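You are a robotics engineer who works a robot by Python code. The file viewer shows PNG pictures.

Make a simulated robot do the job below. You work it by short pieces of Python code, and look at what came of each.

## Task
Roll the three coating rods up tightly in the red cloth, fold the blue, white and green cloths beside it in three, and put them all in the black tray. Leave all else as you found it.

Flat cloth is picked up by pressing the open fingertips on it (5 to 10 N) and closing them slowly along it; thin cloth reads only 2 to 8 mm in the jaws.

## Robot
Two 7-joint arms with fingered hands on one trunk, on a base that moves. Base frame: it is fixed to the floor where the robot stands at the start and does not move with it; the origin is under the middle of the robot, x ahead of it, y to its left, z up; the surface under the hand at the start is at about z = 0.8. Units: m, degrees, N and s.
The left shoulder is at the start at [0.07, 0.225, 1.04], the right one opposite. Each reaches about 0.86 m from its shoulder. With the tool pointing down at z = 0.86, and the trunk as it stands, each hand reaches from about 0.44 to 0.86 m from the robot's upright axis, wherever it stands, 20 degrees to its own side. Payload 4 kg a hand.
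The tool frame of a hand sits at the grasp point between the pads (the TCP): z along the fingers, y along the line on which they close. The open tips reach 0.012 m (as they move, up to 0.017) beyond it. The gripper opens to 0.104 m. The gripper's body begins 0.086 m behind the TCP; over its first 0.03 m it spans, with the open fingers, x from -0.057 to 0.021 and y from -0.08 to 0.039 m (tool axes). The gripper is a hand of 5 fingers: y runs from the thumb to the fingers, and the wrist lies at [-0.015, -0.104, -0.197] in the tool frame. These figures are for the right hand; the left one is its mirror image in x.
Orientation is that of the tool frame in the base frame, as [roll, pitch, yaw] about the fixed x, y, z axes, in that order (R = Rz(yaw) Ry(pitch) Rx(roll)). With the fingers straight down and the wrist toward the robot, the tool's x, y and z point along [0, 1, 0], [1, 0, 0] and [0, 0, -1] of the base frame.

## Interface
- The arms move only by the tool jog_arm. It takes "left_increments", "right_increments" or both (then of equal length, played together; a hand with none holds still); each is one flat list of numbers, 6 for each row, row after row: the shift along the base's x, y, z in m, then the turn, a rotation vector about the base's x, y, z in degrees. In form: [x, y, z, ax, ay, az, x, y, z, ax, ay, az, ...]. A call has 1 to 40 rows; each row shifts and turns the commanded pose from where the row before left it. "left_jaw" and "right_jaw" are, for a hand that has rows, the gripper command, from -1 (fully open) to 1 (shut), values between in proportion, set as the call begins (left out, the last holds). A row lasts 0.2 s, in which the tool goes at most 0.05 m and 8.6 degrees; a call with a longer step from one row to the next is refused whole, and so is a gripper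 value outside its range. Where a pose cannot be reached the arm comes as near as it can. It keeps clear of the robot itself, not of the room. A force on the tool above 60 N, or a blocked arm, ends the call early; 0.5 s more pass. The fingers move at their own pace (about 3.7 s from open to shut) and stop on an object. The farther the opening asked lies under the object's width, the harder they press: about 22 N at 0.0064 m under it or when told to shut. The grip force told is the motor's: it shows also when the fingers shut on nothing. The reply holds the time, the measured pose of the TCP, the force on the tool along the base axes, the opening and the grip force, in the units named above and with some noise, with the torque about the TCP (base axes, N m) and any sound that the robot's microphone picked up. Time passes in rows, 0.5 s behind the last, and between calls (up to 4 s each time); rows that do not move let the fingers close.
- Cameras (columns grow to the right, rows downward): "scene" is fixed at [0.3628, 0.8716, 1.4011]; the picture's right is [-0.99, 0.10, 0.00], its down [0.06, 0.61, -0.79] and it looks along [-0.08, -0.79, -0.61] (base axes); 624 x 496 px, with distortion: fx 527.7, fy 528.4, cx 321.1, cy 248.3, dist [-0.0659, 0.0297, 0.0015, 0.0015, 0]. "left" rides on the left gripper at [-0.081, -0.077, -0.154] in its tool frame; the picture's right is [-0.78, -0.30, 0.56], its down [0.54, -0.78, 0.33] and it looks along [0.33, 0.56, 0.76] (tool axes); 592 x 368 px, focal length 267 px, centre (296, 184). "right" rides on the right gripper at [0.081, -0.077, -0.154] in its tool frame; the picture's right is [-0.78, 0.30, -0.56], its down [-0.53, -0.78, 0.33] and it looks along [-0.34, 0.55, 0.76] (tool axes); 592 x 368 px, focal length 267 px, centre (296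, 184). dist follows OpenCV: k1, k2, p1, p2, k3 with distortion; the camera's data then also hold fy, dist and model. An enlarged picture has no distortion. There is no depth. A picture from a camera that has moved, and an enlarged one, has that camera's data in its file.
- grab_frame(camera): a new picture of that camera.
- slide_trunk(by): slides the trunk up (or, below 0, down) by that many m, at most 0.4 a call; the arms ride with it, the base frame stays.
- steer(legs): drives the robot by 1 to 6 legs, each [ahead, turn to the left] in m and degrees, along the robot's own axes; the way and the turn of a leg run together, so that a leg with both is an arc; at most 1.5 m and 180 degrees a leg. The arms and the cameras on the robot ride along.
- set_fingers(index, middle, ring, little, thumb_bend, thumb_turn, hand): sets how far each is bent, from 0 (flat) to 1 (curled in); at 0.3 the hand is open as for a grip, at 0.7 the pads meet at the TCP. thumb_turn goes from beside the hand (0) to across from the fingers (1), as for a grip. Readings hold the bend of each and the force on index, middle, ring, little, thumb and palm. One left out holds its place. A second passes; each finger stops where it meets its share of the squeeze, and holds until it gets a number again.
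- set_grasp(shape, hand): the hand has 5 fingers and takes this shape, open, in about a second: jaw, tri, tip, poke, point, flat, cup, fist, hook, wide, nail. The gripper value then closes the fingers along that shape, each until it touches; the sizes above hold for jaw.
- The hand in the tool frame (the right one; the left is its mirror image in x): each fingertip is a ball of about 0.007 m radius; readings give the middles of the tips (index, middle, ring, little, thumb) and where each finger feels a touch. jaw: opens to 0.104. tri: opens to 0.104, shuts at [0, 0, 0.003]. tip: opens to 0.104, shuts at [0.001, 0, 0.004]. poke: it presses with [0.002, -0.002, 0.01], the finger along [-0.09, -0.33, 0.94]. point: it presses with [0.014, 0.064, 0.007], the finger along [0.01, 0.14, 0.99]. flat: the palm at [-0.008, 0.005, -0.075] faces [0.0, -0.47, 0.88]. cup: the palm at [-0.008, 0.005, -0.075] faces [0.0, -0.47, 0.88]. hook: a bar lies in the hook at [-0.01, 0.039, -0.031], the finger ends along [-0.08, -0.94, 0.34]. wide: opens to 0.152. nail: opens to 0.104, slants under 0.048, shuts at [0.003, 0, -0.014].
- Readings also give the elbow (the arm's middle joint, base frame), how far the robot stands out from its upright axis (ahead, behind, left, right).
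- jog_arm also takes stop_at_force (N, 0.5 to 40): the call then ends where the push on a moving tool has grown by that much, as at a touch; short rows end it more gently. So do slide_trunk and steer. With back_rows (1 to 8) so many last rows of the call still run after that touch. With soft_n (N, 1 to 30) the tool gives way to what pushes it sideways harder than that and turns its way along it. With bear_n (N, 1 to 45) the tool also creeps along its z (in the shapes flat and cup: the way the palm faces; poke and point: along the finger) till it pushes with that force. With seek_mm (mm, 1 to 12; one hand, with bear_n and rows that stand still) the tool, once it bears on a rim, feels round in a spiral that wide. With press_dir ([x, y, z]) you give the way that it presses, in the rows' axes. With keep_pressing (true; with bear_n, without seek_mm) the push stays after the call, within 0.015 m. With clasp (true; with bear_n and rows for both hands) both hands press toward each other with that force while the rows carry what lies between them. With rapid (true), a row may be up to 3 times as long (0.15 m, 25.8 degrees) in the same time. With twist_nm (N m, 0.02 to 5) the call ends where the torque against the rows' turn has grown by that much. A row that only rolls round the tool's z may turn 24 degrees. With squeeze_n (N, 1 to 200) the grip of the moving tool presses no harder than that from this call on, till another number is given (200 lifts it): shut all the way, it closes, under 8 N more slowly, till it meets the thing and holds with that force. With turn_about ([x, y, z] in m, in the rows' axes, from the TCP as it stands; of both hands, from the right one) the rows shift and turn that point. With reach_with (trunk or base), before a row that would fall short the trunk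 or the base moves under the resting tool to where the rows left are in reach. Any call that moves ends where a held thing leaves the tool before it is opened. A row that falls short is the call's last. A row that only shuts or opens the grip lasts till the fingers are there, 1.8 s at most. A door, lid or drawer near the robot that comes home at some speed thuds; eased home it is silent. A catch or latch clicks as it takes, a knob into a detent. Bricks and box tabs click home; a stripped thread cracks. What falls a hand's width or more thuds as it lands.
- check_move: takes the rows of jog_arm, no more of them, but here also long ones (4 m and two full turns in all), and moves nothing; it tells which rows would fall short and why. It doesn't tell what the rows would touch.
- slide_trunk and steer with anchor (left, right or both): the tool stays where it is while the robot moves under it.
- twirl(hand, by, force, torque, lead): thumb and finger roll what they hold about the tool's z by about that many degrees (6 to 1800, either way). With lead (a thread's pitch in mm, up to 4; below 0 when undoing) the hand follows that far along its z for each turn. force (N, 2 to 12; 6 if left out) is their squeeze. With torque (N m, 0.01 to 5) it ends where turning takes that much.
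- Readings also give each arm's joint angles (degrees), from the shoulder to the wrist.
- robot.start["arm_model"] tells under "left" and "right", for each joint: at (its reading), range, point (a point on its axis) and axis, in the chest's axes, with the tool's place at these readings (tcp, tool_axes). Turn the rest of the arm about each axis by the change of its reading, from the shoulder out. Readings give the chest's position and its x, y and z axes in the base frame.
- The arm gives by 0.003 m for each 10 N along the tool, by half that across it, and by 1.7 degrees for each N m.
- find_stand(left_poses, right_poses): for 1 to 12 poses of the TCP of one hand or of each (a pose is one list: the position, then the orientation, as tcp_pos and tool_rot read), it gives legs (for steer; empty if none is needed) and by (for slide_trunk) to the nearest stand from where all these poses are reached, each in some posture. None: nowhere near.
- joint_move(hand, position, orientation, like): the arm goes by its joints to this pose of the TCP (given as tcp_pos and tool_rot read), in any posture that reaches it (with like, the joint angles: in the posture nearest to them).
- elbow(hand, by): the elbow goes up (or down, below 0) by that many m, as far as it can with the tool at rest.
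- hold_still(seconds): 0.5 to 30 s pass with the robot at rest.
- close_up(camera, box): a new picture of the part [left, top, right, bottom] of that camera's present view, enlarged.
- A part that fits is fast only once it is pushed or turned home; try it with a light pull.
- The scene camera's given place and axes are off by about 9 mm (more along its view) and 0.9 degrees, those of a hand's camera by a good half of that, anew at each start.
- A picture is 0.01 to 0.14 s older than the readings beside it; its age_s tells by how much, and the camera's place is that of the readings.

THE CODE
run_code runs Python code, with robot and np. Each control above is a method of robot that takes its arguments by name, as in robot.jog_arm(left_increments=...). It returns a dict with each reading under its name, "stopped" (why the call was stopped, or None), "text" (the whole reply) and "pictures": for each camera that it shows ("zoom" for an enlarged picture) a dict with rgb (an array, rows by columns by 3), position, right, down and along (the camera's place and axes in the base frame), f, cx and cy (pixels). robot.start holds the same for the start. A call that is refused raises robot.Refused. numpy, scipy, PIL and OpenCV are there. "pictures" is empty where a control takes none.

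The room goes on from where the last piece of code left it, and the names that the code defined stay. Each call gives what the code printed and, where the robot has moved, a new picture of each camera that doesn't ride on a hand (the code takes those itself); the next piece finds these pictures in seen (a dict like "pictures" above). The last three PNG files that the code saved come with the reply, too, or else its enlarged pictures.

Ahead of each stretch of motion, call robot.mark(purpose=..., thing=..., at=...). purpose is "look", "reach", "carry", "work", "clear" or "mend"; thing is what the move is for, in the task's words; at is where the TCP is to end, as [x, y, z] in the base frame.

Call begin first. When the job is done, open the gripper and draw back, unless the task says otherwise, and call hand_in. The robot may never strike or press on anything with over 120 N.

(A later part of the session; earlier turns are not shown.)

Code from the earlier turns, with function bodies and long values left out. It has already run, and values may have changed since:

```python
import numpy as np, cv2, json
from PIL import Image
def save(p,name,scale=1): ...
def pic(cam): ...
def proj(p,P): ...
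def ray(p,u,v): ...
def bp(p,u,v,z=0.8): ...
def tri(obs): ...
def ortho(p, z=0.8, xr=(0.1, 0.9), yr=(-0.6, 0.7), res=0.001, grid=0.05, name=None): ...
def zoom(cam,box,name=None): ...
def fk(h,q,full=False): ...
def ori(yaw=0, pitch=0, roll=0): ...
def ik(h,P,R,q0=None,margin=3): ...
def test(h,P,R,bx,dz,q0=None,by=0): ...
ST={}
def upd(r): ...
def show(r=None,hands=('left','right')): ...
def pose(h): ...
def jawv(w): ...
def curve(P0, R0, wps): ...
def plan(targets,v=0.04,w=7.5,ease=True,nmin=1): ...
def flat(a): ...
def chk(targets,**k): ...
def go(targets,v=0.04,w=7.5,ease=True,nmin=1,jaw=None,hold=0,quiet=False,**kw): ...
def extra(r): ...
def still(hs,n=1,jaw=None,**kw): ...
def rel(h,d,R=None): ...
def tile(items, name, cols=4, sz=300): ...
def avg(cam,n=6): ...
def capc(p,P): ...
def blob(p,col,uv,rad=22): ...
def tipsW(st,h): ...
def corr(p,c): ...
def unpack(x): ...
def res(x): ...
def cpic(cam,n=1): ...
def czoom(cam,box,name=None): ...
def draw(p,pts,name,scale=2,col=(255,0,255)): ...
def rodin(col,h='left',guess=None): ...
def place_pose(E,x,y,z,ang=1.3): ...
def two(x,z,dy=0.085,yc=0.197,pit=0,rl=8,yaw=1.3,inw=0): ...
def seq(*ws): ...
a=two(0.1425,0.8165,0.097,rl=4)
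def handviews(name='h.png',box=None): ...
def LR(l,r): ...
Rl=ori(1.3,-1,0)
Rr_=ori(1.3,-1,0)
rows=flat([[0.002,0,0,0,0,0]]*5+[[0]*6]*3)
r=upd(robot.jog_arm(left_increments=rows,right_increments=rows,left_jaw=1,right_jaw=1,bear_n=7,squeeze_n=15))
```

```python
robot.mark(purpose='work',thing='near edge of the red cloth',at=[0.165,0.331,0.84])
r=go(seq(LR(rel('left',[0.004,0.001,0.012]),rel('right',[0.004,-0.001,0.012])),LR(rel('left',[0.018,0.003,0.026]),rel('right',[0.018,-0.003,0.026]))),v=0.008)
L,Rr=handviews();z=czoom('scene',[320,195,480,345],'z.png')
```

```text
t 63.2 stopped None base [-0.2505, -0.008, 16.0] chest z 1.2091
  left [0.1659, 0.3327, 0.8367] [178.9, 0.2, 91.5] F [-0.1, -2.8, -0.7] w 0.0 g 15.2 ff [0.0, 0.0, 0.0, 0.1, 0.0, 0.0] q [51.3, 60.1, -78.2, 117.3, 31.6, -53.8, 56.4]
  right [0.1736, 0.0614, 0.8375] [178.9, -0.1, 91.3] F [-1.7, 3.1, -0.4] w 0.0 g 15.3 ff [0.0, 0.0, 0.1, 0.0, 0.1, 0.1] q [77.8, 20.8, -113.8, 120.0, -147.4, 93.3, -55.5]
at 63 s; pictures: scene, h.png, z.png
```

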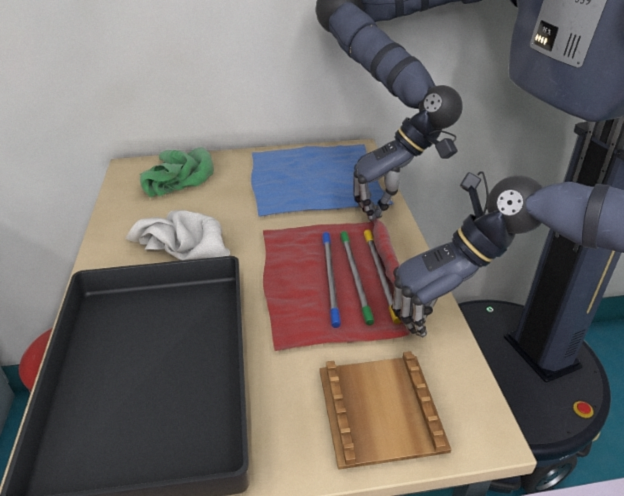

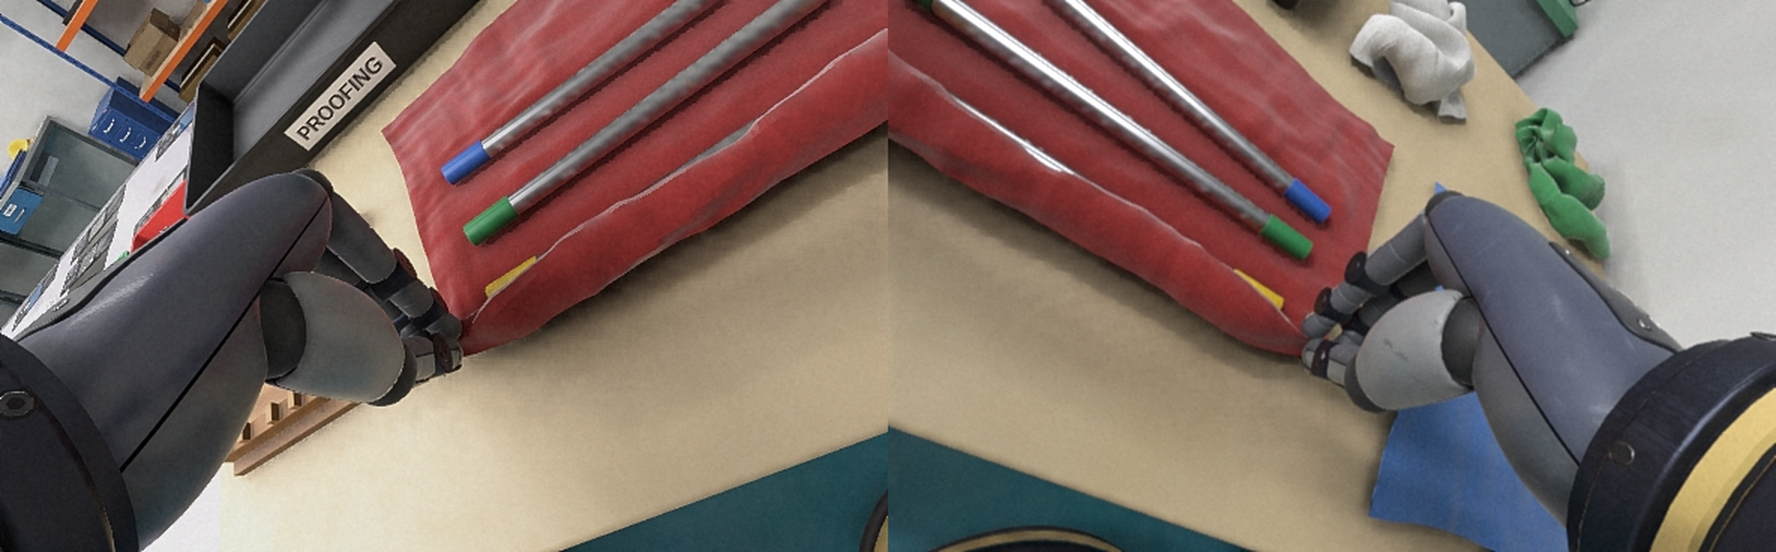

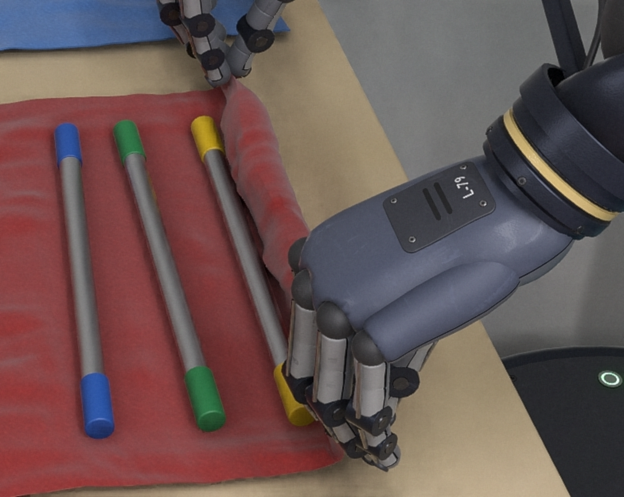

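```python
robot.mark(purpose='work',thing='near edge of the red cloth',at=[0.21,0.332,0.826])
r=go(seq(LR(([0.186,0.332,0.842],ori(1.3,10)),([0.193,0.062,0.842],ori(1.3,10))),LR(([0.211,0.332,0.829],ori(1.3,25)),([0.217,0.062,0.829],ori(1.3,25)))),v=0.007,w=4)
L,Rr=handviews();z=czoom('scene',[290,195,470,345],'z.png')
```

```text
t 65.4 stopped None base [-0.2505, -0.008, 16.0] chest z 1.2097
  left [0.2103, 0.3323, 0.8293] [-155.1, -0.2, 91.1] F [-0.2, -1.8, -0.8] w 0.0 g 15.0 ff [0.0, 0.0, 0.0, 0.1, 0.1, 0.0] q [64.6, 41.7, -80.6, 89.5, 64.2, -72.1, 34.2]
  right [0.2166, 0.0616, 0.8288] [-155.0, -0.2, 91.4] F [0.1, 2.2, 1.0] w 0.0 g 15.2 ff [0.0, 0.1, 0.1, 0.0, 0.1, 0.1] q [79.0, 27.1, -104.6, 101.0, -116.4, 73.6, -84.5]
at 65 s; pictures: scene, h.png, z.png
```

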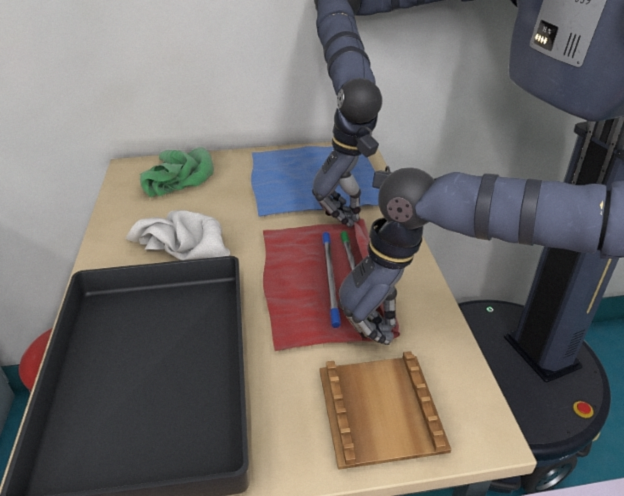

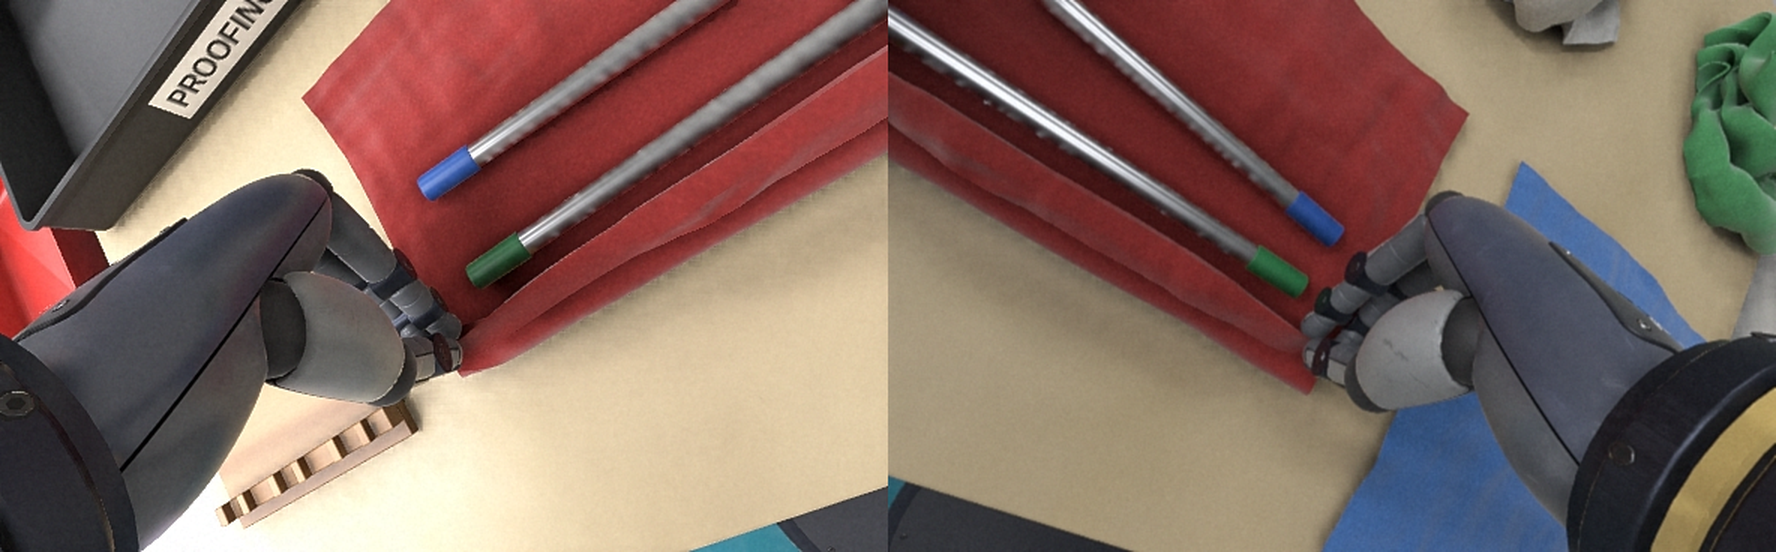

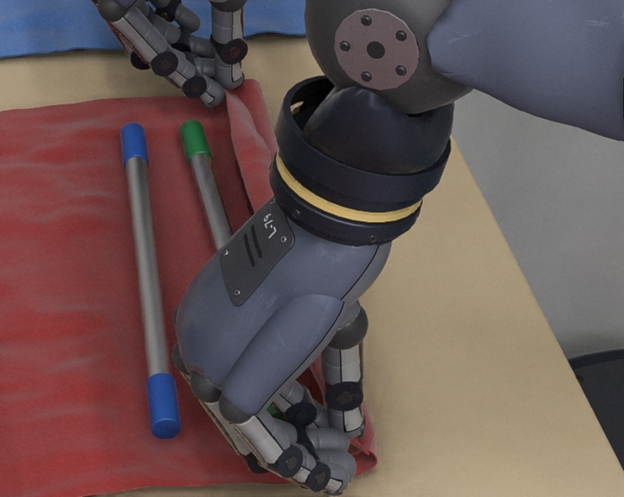

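```python
def tops(z=0.812,xr=(0.1,0.4),yr=(0.0,0.4),res=0.0006,name='o.png',cams=('left','right'),n=2):
    ps=[cpic(c,n) for c in cams]
    Image.fromarray(np.hstack([ortho(p,z=z,xr=xr,yr=yr,res=res) for p in ps])).save(name);return ps
L,Rr=tops(0.815,xr=(0.13,0.33),yr=(0.03,0.36),res=0.0004)
a=czoom('left',[280,100,560,300]);b=czoom('right',[32,100,312,300])
Image.fromarray(np.hstack([a['rgb'],b['rgb']])).resize((1776,552),Image.LANCZOS).save('h.png')
z=czoom('scene',[355,300,420,352],'z.png')
```

```text
at 65 s; pictures: o.png, h.png, z.png
```

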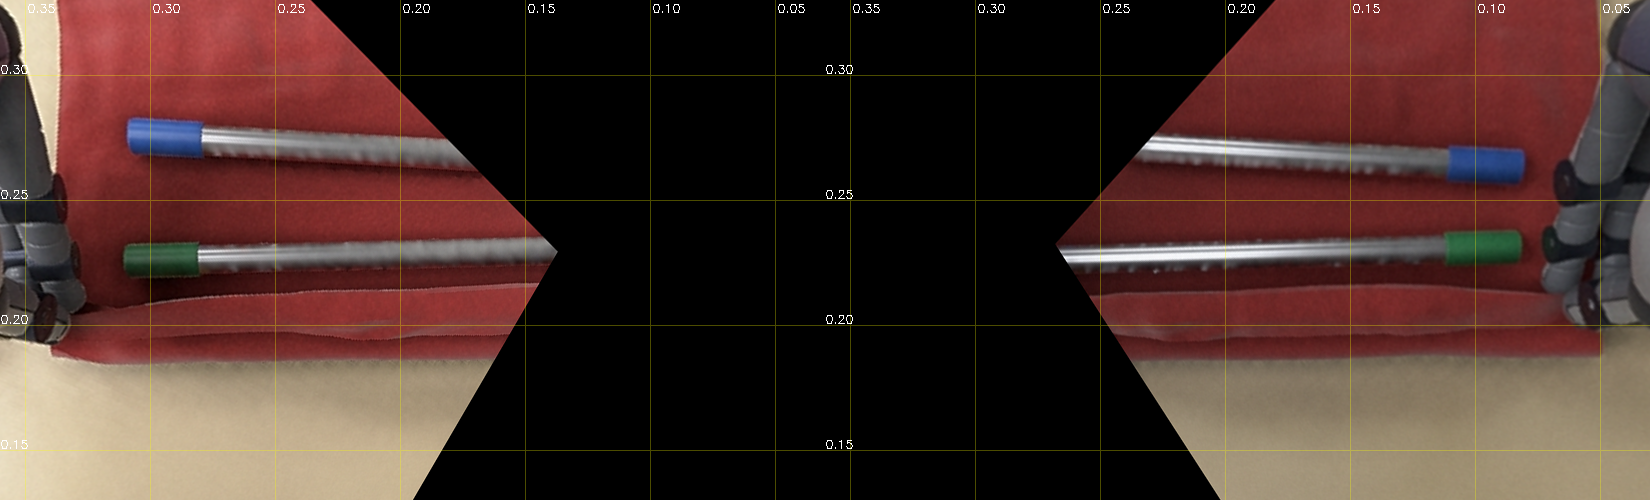

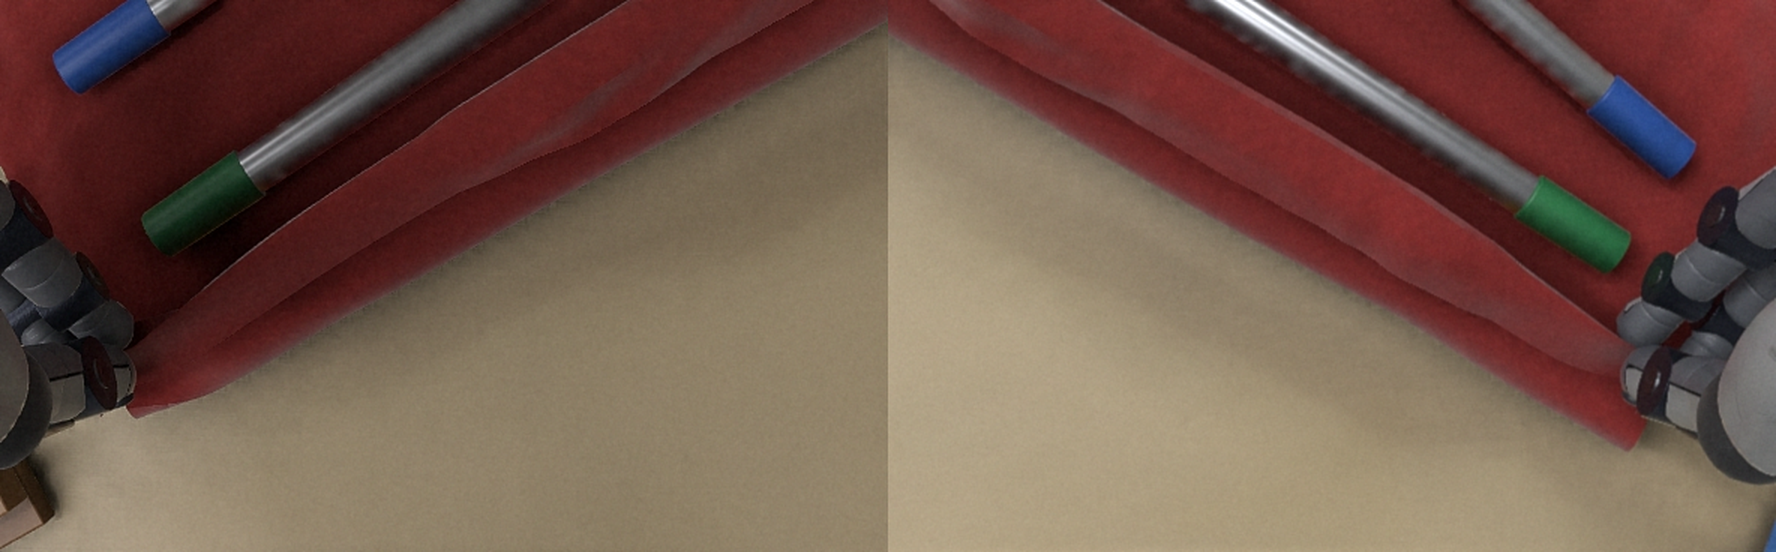

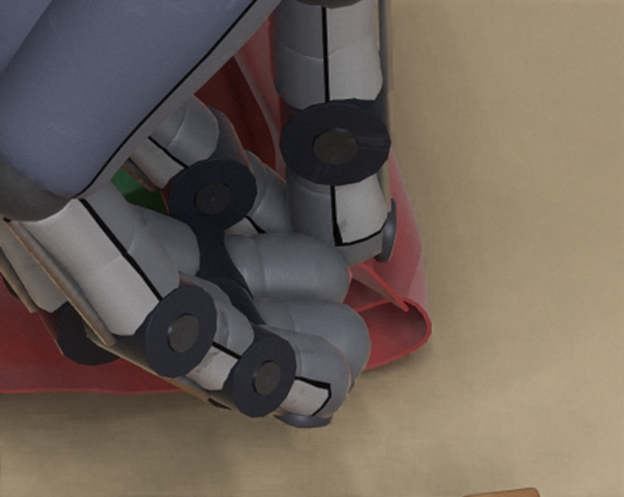

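```python
r=go(seq(LR(([0.214,0.331,0.823],None),([0.220,0.063,0.823],None))),v=0.005,ease=False)
robot.mark(purpose='clear',thing='near edge of the red cloth',at=[0.21,0.335,0.86])
r=still(['left','right'],4,jaw={'left':jawv(0.024),'right':jawv(0.024)})
r=go(seq(LR(rel('left',[0,0.006,0.015]),rel('right',[0,-0.006,0.015])),two(0.2,0.865,0.105,pit=5,rl=4)),v=0.02,w=6)
L,Rr=tops(0.812,xr=(0.13,0.33),yr=(0.03,0.36),res=0.0004)
L,Rr=handviews();z=czoom('scene',[290,205,450,355],'z.png')
```

```text
t 66.1 stopped None base [-0.2505, -0.008, 16.0] chest z 1.2097
  left [0.2148, 0.3316, 0.8226] [-155.0, -0.2, 91.1] F [-0.5, -1.1, -0.6] w 0.0 g 15.2 ff [0.0, 0.1, 0.0, 0.0, 0.0, 0.1] q [64.2, 40.7, -80.7, 87.8, 64.0, -71.5, 33.7]
  right [0.2203, 0.0625, 0.8225] [-154.9, 0.4, 91.4] F [0.8, 0.9, 1.1] w 0.0 g 15.2 ff [0.0, 0.0, 0.0, 0.0, 0.0, 0.1] q [78.5, 26.4, -104.8, 99.3, -116.4, 73.4, -85.2]
t 67.9 stopped None base [-0.2505, -0.008, 16.0] chest z 1.2097
  left [0.2144, 0.3319, 0.8226] [-155.0, -0.2, 91.1] F [-0.6, 0.2, -1.1] w 0.0223 g 0.1 ff [0.1, 0.1, 0.1, 0.0, 0.0, 0.0] q [64.2, 40.7, -80.7, 87.9, 63.9, -71.5, 33.7]
  right [0.2203, 0.0623, 0.8226] [-155.0, 0.4, 91.4] F [0.7, -0.3, 1.2] w 0.023 g 0.0 ff [0.1, 0.0, 0.1, 0.0, 0.0, 0.1] q [78.5, 26.4, -104.8, 99.4, -116.5, 73.3, -85.2]
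t 69.6 stopped None base [-0.2505, -0.008, 16.0] chest z 1.2097
  left [0.1978, 0.3014, 0.8651] [-175.1, 4.0, 91.4] F [-0.3, 0.2, 1.5] w 0.0221 g 0.0 ff [0.0, 0.1, 0.1, 0.0, 0.1, 0.0] q [58.3, 52.5, -76.6, 111.8, 46.2, -60.7, 51.0]
  right [0.202, 0.0922, 0.8645] [-175.0, -4.4, 91.3] F [0.4, -0.7, 1.5] w 0.023 g 0.0 ff [0.1, 0.0, 0.1, 0.0, 0.1, 0.1] q [80.8, 22.7, -107.3, 114.6, -138.4, 84.2, -62.8]
at 70 s; pictures: scene, o.png, h.png, z.png
```

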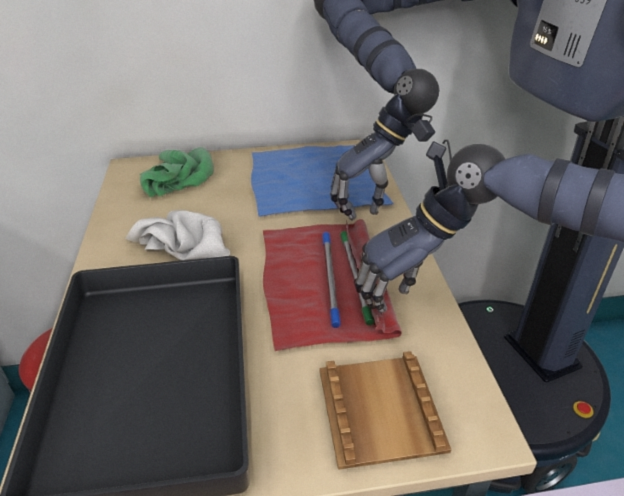

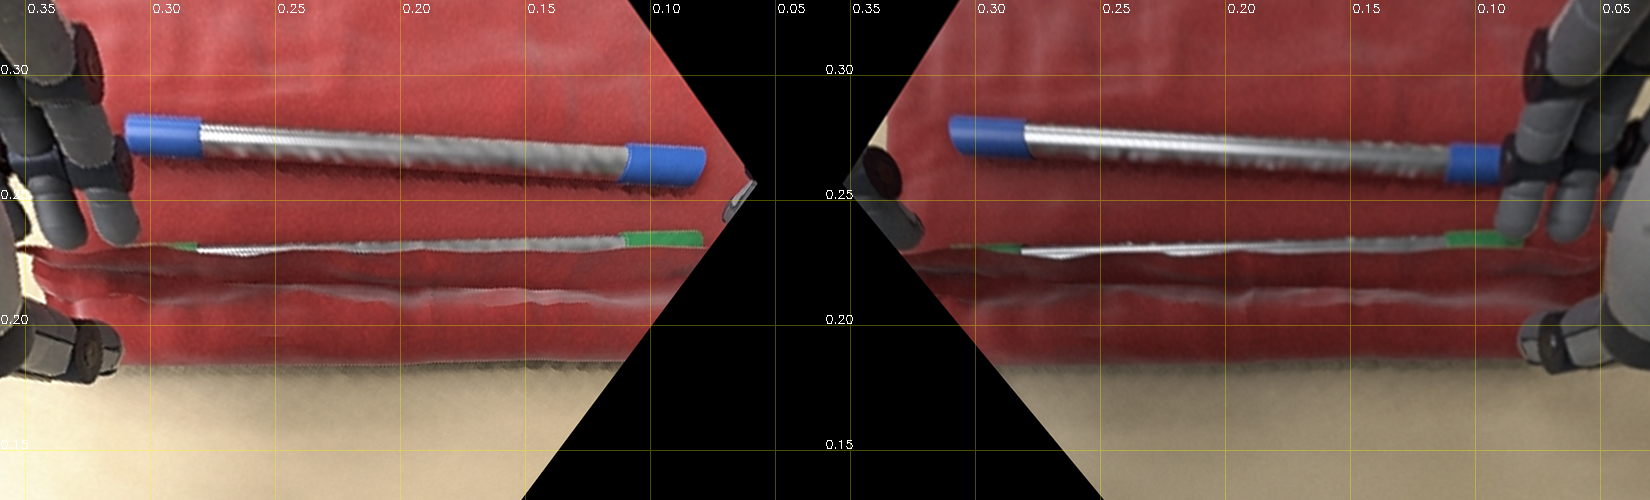

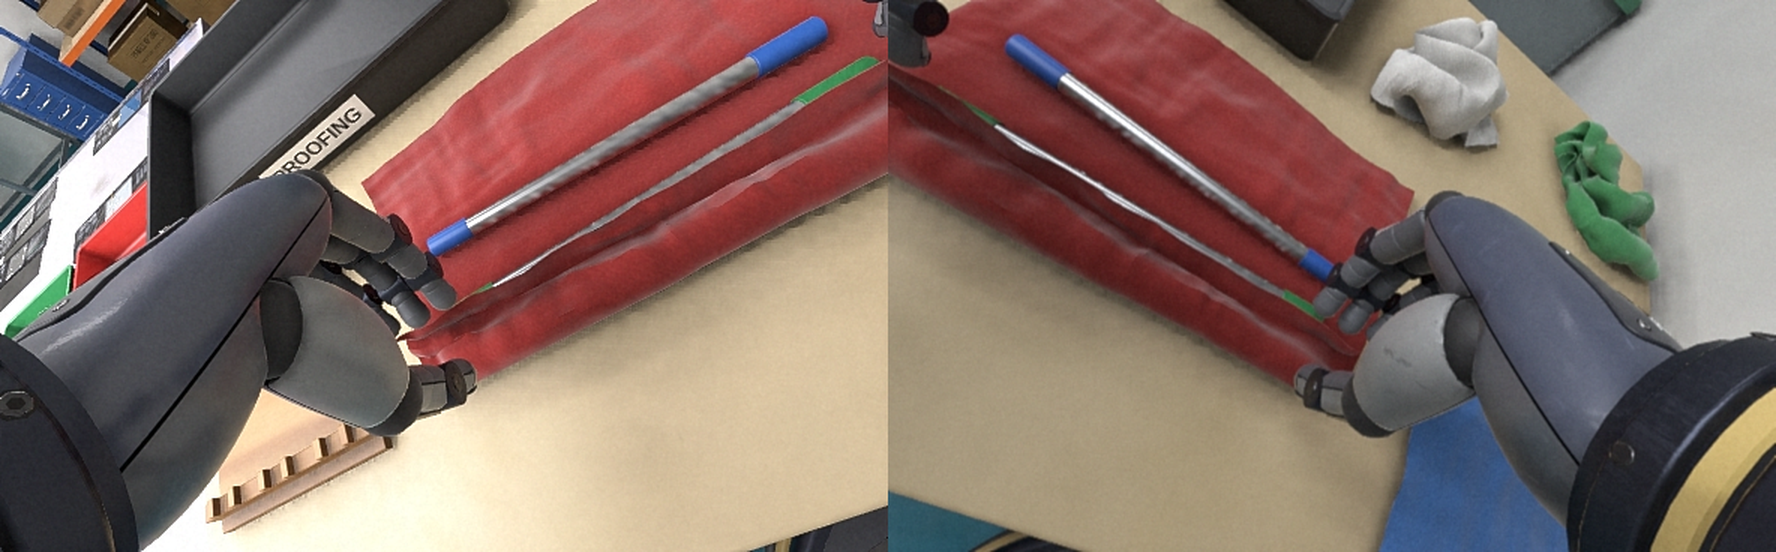

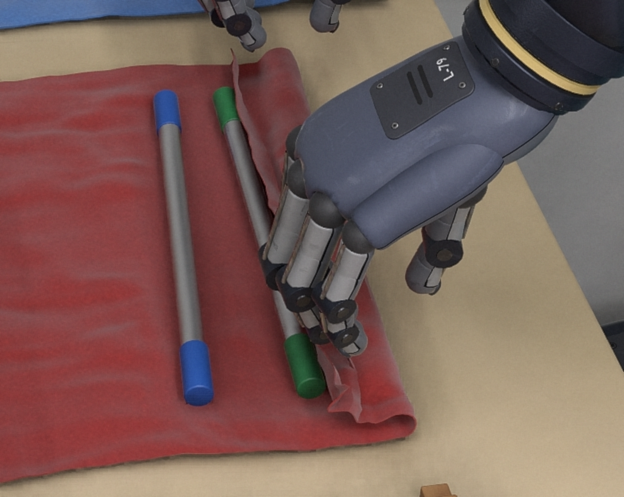

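```python
robot.mark(purpose='reach',thing='yellow rod in the red cloth',at=[0.191,0.285,0.815])
r=go(seq(two(0.189,0.83,0.088,pit=-12,rl=7,yaw=0.7),two(0.192,0.8185,0.088,pit=-12,rl=7,yaw=0.7)),v=[0.016,0.007],w=6,jaw={'left':jawv(0.026),'right':jawv(0.026)})
r=go(seq(two(0.192,0.8148,0.088,pit=-12,rl=7,yaw=0.7)),v=0.002,ease=False)
print(tipsW(ST,'left').round(4),tipsW(ST,'right').round(4))
L,Rr=handviews();z=czoom('scene',[330,205,450,355],'z.png')
```

```text
t 71.1 stopped None base [-0.2505, -0.008, 16.0] chest z 1.2087
  left [0.1911, 0.2851, 0.8182] [168.2, 7.1, 90.8] F [-0.2, -0.4, 3.9] w 0.0239 g 0.1 ff [0.0, 0.0, 0.0, 0.1, 0.0, 0.1] q [42.2, 55.2, -75.7, 115.3, 12.5, -44.9, 70.2]
  right [0.1937, 0.1091, 0.8187] [168.1, -6.6, 90.8] F [-1.4, 0.3, 2.2] w 0.0248 g 0.1 ff [0.0, 0.0, 0.0, 0.0, 0.0, 0.0] q [76.6, 11.8, -120.4, 111.8, -158.2, 93.7, -44.3]
t 71.7 stopped None base [-0.2505, -0.008, 16.0] chest z 1.2089
  left [0.1902, 0.2848, 0.8175] [168.1, 7.1, 90.8] F [-1.0, -0.1, 9.7] w 0.025 g 0.1 ff [0.0, 0.1, 0.0, 0.1, 5.8, 0.1] q [42.0, 55.2, -75.6, 115.1, 12.3, -44.7, 70.2]
  right [0.1919, 0.1085, 0.8165] [168.1, -7.1, 90.8] F [-0.3, 0.3, 4.8] w 0.0252 g 0.0 ff [0.1, 0.1, 0.1, 0.0, 3.2, 0.0] q [76.2, 11.9, -120.7, 111.7, -159.0, 93.5, -43.7]
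[[0.2104 0.279  0.8186]
 [0.2104 0.2958 0.8165]
 [0.2104 0.3127 0.8186]
 [0.2084 0.3303 0.8281]
 [0.1717 0.2835 0.8104]] [[0.2121 0.1145 0.8179]
 [0.2128 0.0977 0.8146]
 [0.2116 0.0824 0.8181]
 [0.2109 0.0637 0.8275]
 [0.1738 0.1092 0.8096]]
at 72 s; pictures: scene, h.png, z.png
```

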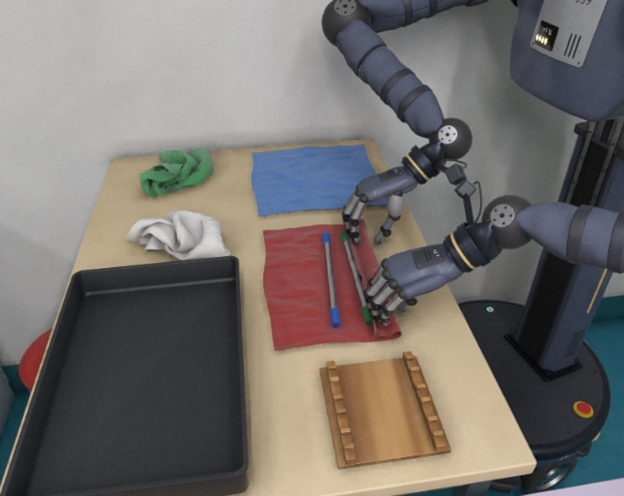

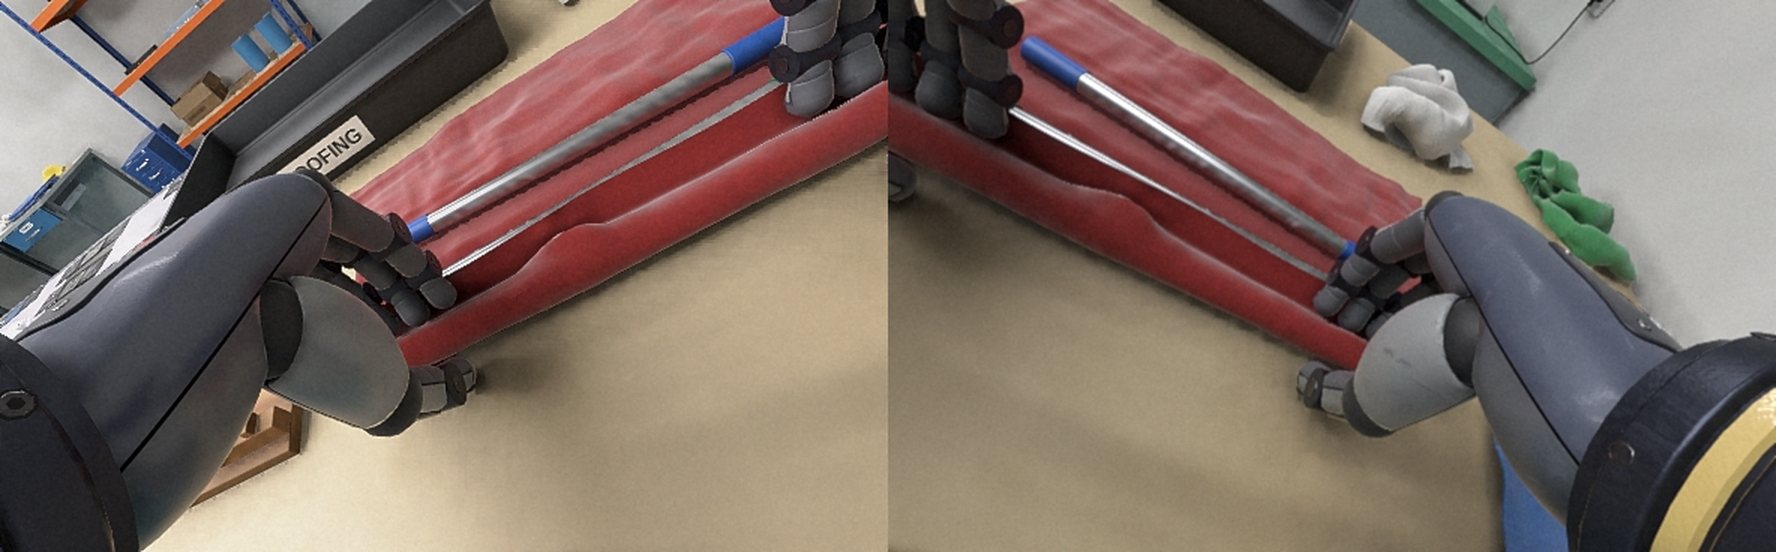

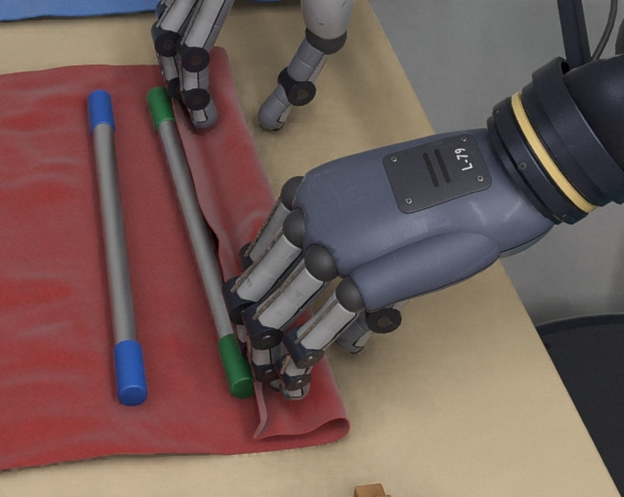

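```python
robot.mark(purpose='work',thing='yellow rod in the red cloth',at=[0.193,0.285,0.815])
rows=flat([[0.0005,0,0,0,1.7,0]]*3+[[0]*6]*3)
r=upd(robot.jog_arm(left_increments=rows,right_increments=rows,left_jaw=1,right_jaw=1,squeeze_n=12));show();extra(r)
print(tipsW(ST,'left').round(4),tipsW(ST,'right').round(4))
L,Rr=handviews();z=czoom('scene',[330,205,450,355],'z.png')
```

```text
t 73.6 stopped None base [-0.2505, -0.008, 16.0] chest z 1.2087
  left [0.1928, 0.2849, 0.8185] [172.7, 6.9, 91.0] F [1.5, -0.2, 9.1] w 0.0011 g 12.3 ff [0.5, 0.7, 0.1, 0.1, 0.6, 0.1] q [46.2, 54.1, -77.2, 113.7, 21.4, -47.2, 65.2]
  right [0.1946, 0.108, 0.8175] [172.7, -7.3, 90.2] F [0.3, -0.5, 3.8] w 0.0027 g 8.8 ff [0.6, 0.0, 1.3, 0.0, 3.7, 0.0] q [77.2, 14.0, -118.6, 111.7, -154.9, 89.1, -46.1]
[[0.1988 0.279  0.8141]
 [0.1992 0.2955 0.8133]
 [0.1981 0.3125 0.8133]
 [0.1917 0.3284 0.8253]
 [0.1735 0.2847 0.8116]] [[0.2032 0.1155 0.8152]
 [0.2047 0.0974 0.8136]
 [0.2015 0.0797 0.8142]
 [0.1973 0.0635 0.8244]
 [0.1788 0.1085 0.8118]]
at 74 s; pictures: scene, h.png, z.png
```

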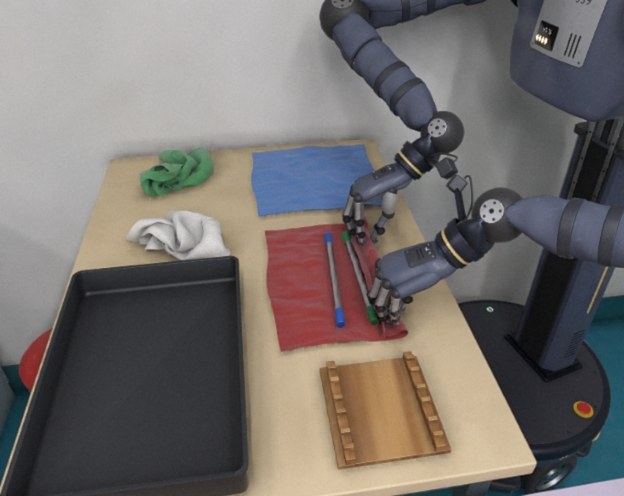

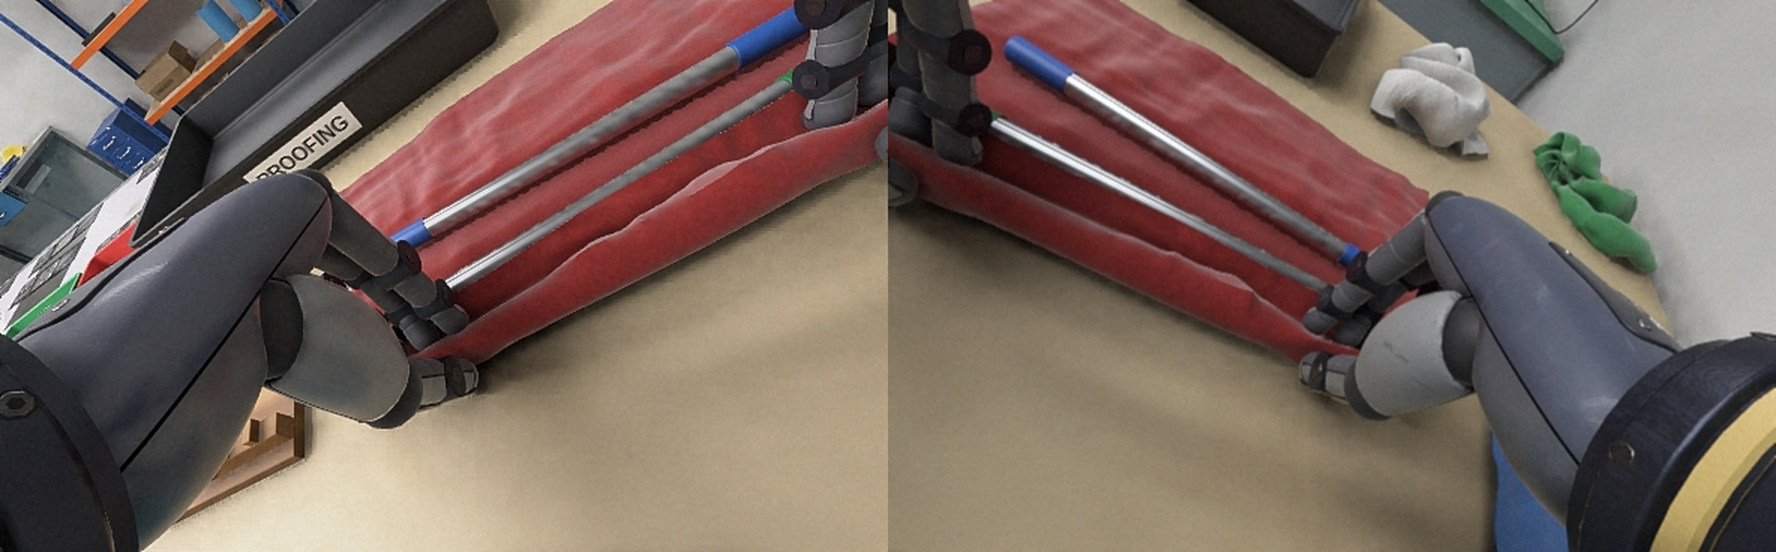

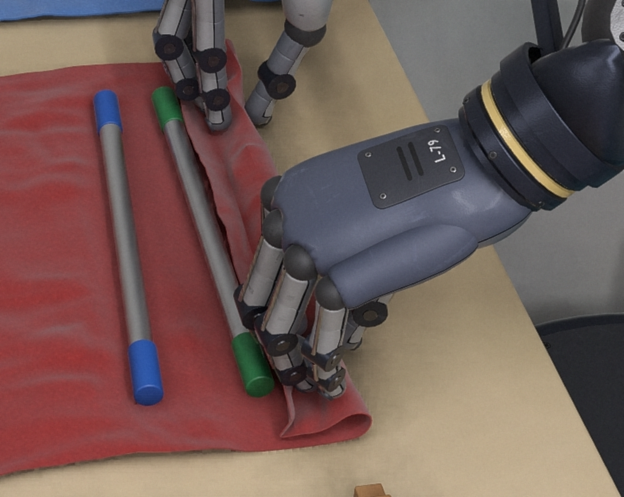

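```python
r=go(seq(LR(rel('left',[0.004,0,0.028],ori(0.8,0,-7)),rel('right',[0.003,0,0.029],ori(0.8,0,7)))),v=0.007)
print(tipsW(ST,'left').round(4),tipsW(ST,'right').round(4))
L,Rr=handviews();z=czoom('scene',[330,205,450,355],'z.png')
```

```text
t 75.8 stopped None base [-0.2505, -0.008, 16.0] chest z 1.2087
  left [0.1965, 0.2857, 0.8432] [-179.6, 6.7, 91.1] F [0.7, -1.3, 0.7] w 0.0 g 11.4 ff [0.0, 0.0, 0.1, 0.0, 0.1, 0.0] q [54.2, 52.9, -78.0, 112.9, 38.1, -54.0, 56.7]
  right [0.1977, 0.1088, 0.8442] [-179.7, -6.9, 90.5] F [0.2, -0.2, -1.9] w 0.0 g 5.6 ff [0.0, 0.0, 0.0, 0.0, 0.0, 0.0] q [81.4, 17.7, -113.8, 113.2, -144.5, 83.7, -52.9]
[[0.1976 0.2797 0.8401]
 [0.1966 0.2952 0.8367]
 [0.1978 0.3137 0.841 ]
 [0.1969 0.3292 0.8501]
 [0.1876 0.285  0.8404]] [[0.203  0.1169 0.8402]
 [0.2035 0.0989 0.839 ]
 [0.2031 0.0817 0.8402]
 [0.1996 0.0646 0.8506]
 [0.1906 0.1089 0.8412]]
at 76 s; pictures: scene, h.png, z.png
```

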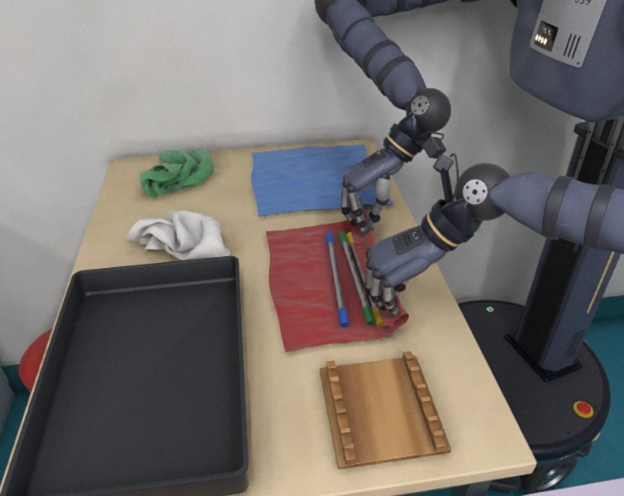

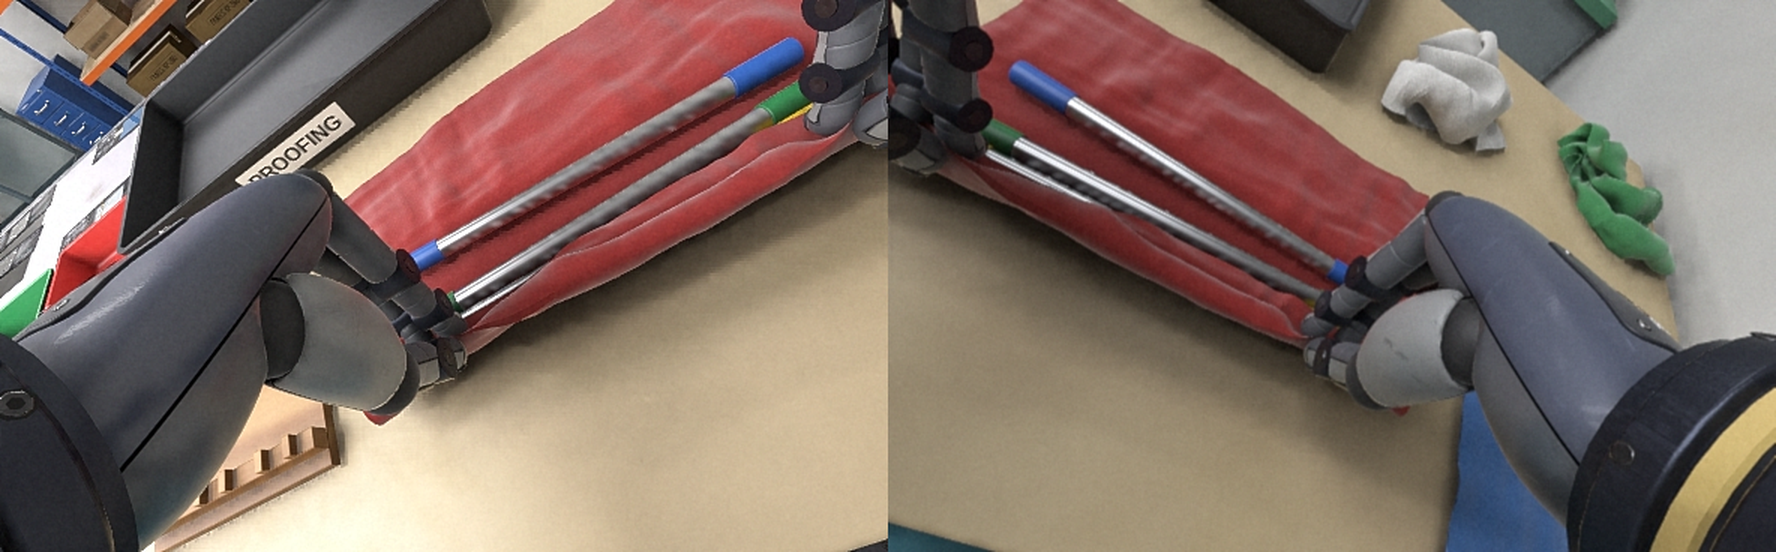

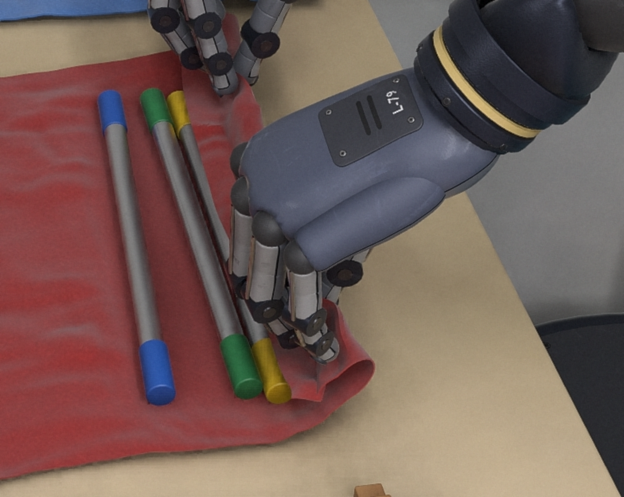

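```python
S=cpic('scene',3);L=cpic('left',3);Rr=cpic('right',3)
for col,x in(('blue',0.26),('green',0.22),('yellow',0.205)):
    for y in(0.297,0.095):
        g=np.array([x,y,0.811]);o=[]
        for p in(S,L,Rr):
            uv=proj(p,g)
            try: c=blob(p,col,uv,18)
            except Exception: c=None
            if c is not None:o.append((p,*c))
        if len(o)>=2:
            Xc,e=tri(o);print(col,y,len(o),Xc.round(4),np.round(e,4))
        elif o: print(col,y,'one',bp(*o[0],0.811).round(4))
a=czoom('scene',[355,290,420,345],'z1.png');b=czoom('scene',[325,212,390,265],'z2.png')
a=czoom('left',[290,60,592,280]);b=czoom('right',[0,60,302,280])
Image.fromarray(np.hstack([a['rgb'],b['rgb']])).resize((1776,552),Image.LANCZOS).save('h.png')
```

```text
blue 0.297 3 [0.2645 0.2939 0.8086] [0.0013 0.0042 0.0034]
blue 0.095 3 [0.2578 0.1011 0.8143] [0.0035 0.0047 0.0056]
green 0.297 2 [0.2242 0.2912 0.8042] [0.0005 0.0005]
green 0.095 one [0.2361 0.0957 0.811 ]
yellow 0.095 one [0.2223 0.0972 0.811 ]
at 76 s; pictures: z1.png, z2.png, h.png
```

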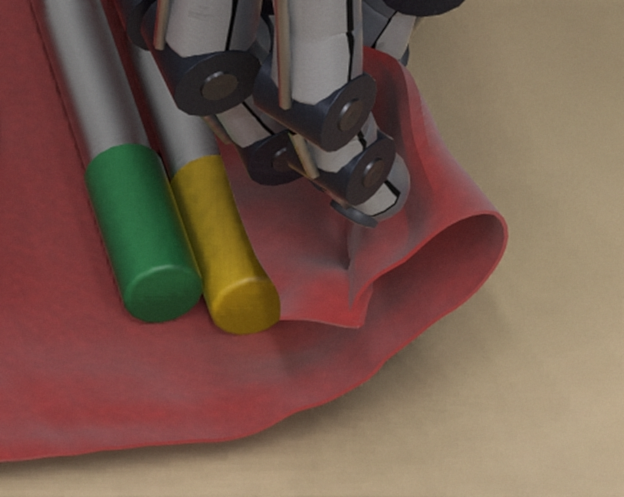

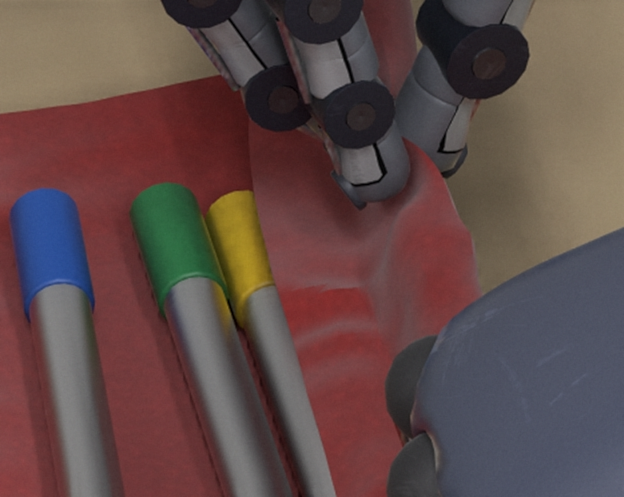

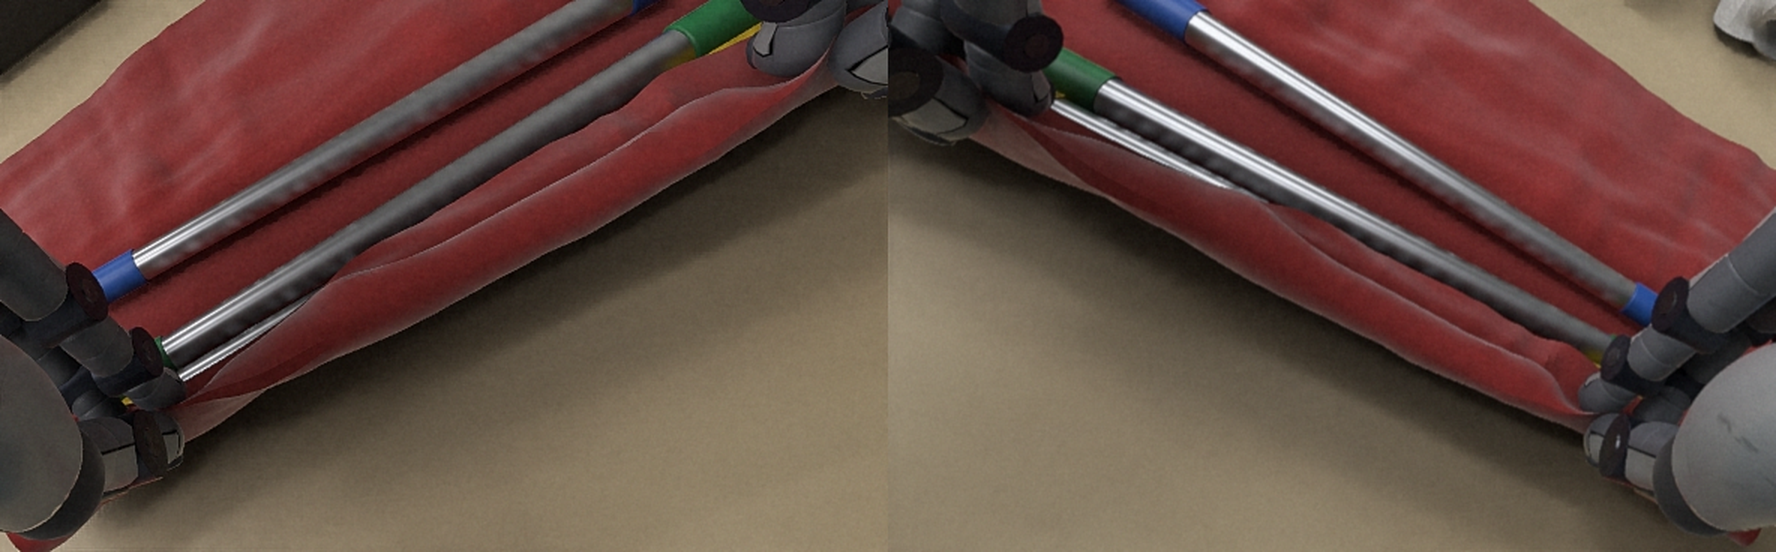

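```python
robot.mark(purpose='mend',thing='flap of the red cloth',at=[0.192,0.285,0.828])
r=go(seq(LR(([0.203,0.2865,0.855],ori(1.5,-6,-7)),([0.208,0.108,0.855],ori(1.5,-6,7))),LR(([0.217,0.2865,0.851],ori(2,-10,-7)),([0.226,0.108,0.851],ori(2,-10,7)))),v=0.006)
L,Rr=handviews();z=czoom('scene',[315,205,435,355],'z.png')
```

```text
t 78.1 stopped None base [-0.2505, -0.008, 16.0] chest z 1.2097
  left [0.2164, 0.2863, 0.8503] [169.8, 7.4, 91.8] F [0.2, -0.1, 2.3] w 0.0 g 12.2 ff [0.0, 0.1, 0.0, 0.0, 0.0, 0.1] q [49.6, 53.5, -76.4, 114.1, 22.4, -48.4, 66.2]
  right [0.2259, 0.1075, 0.8504] [170.0, -7.0, 92.2] F [-0.7, -0.5, 0.5] w 0.0 g 5.3 ff [0.0, 0.1, 0.0, 0.0, 0.0, 0.0] q [81.9, 16.5, -117.7, 112.6, -154.0, 87.3, -50.0]
at 78 s; pictures: scene, h.png, z.png
```

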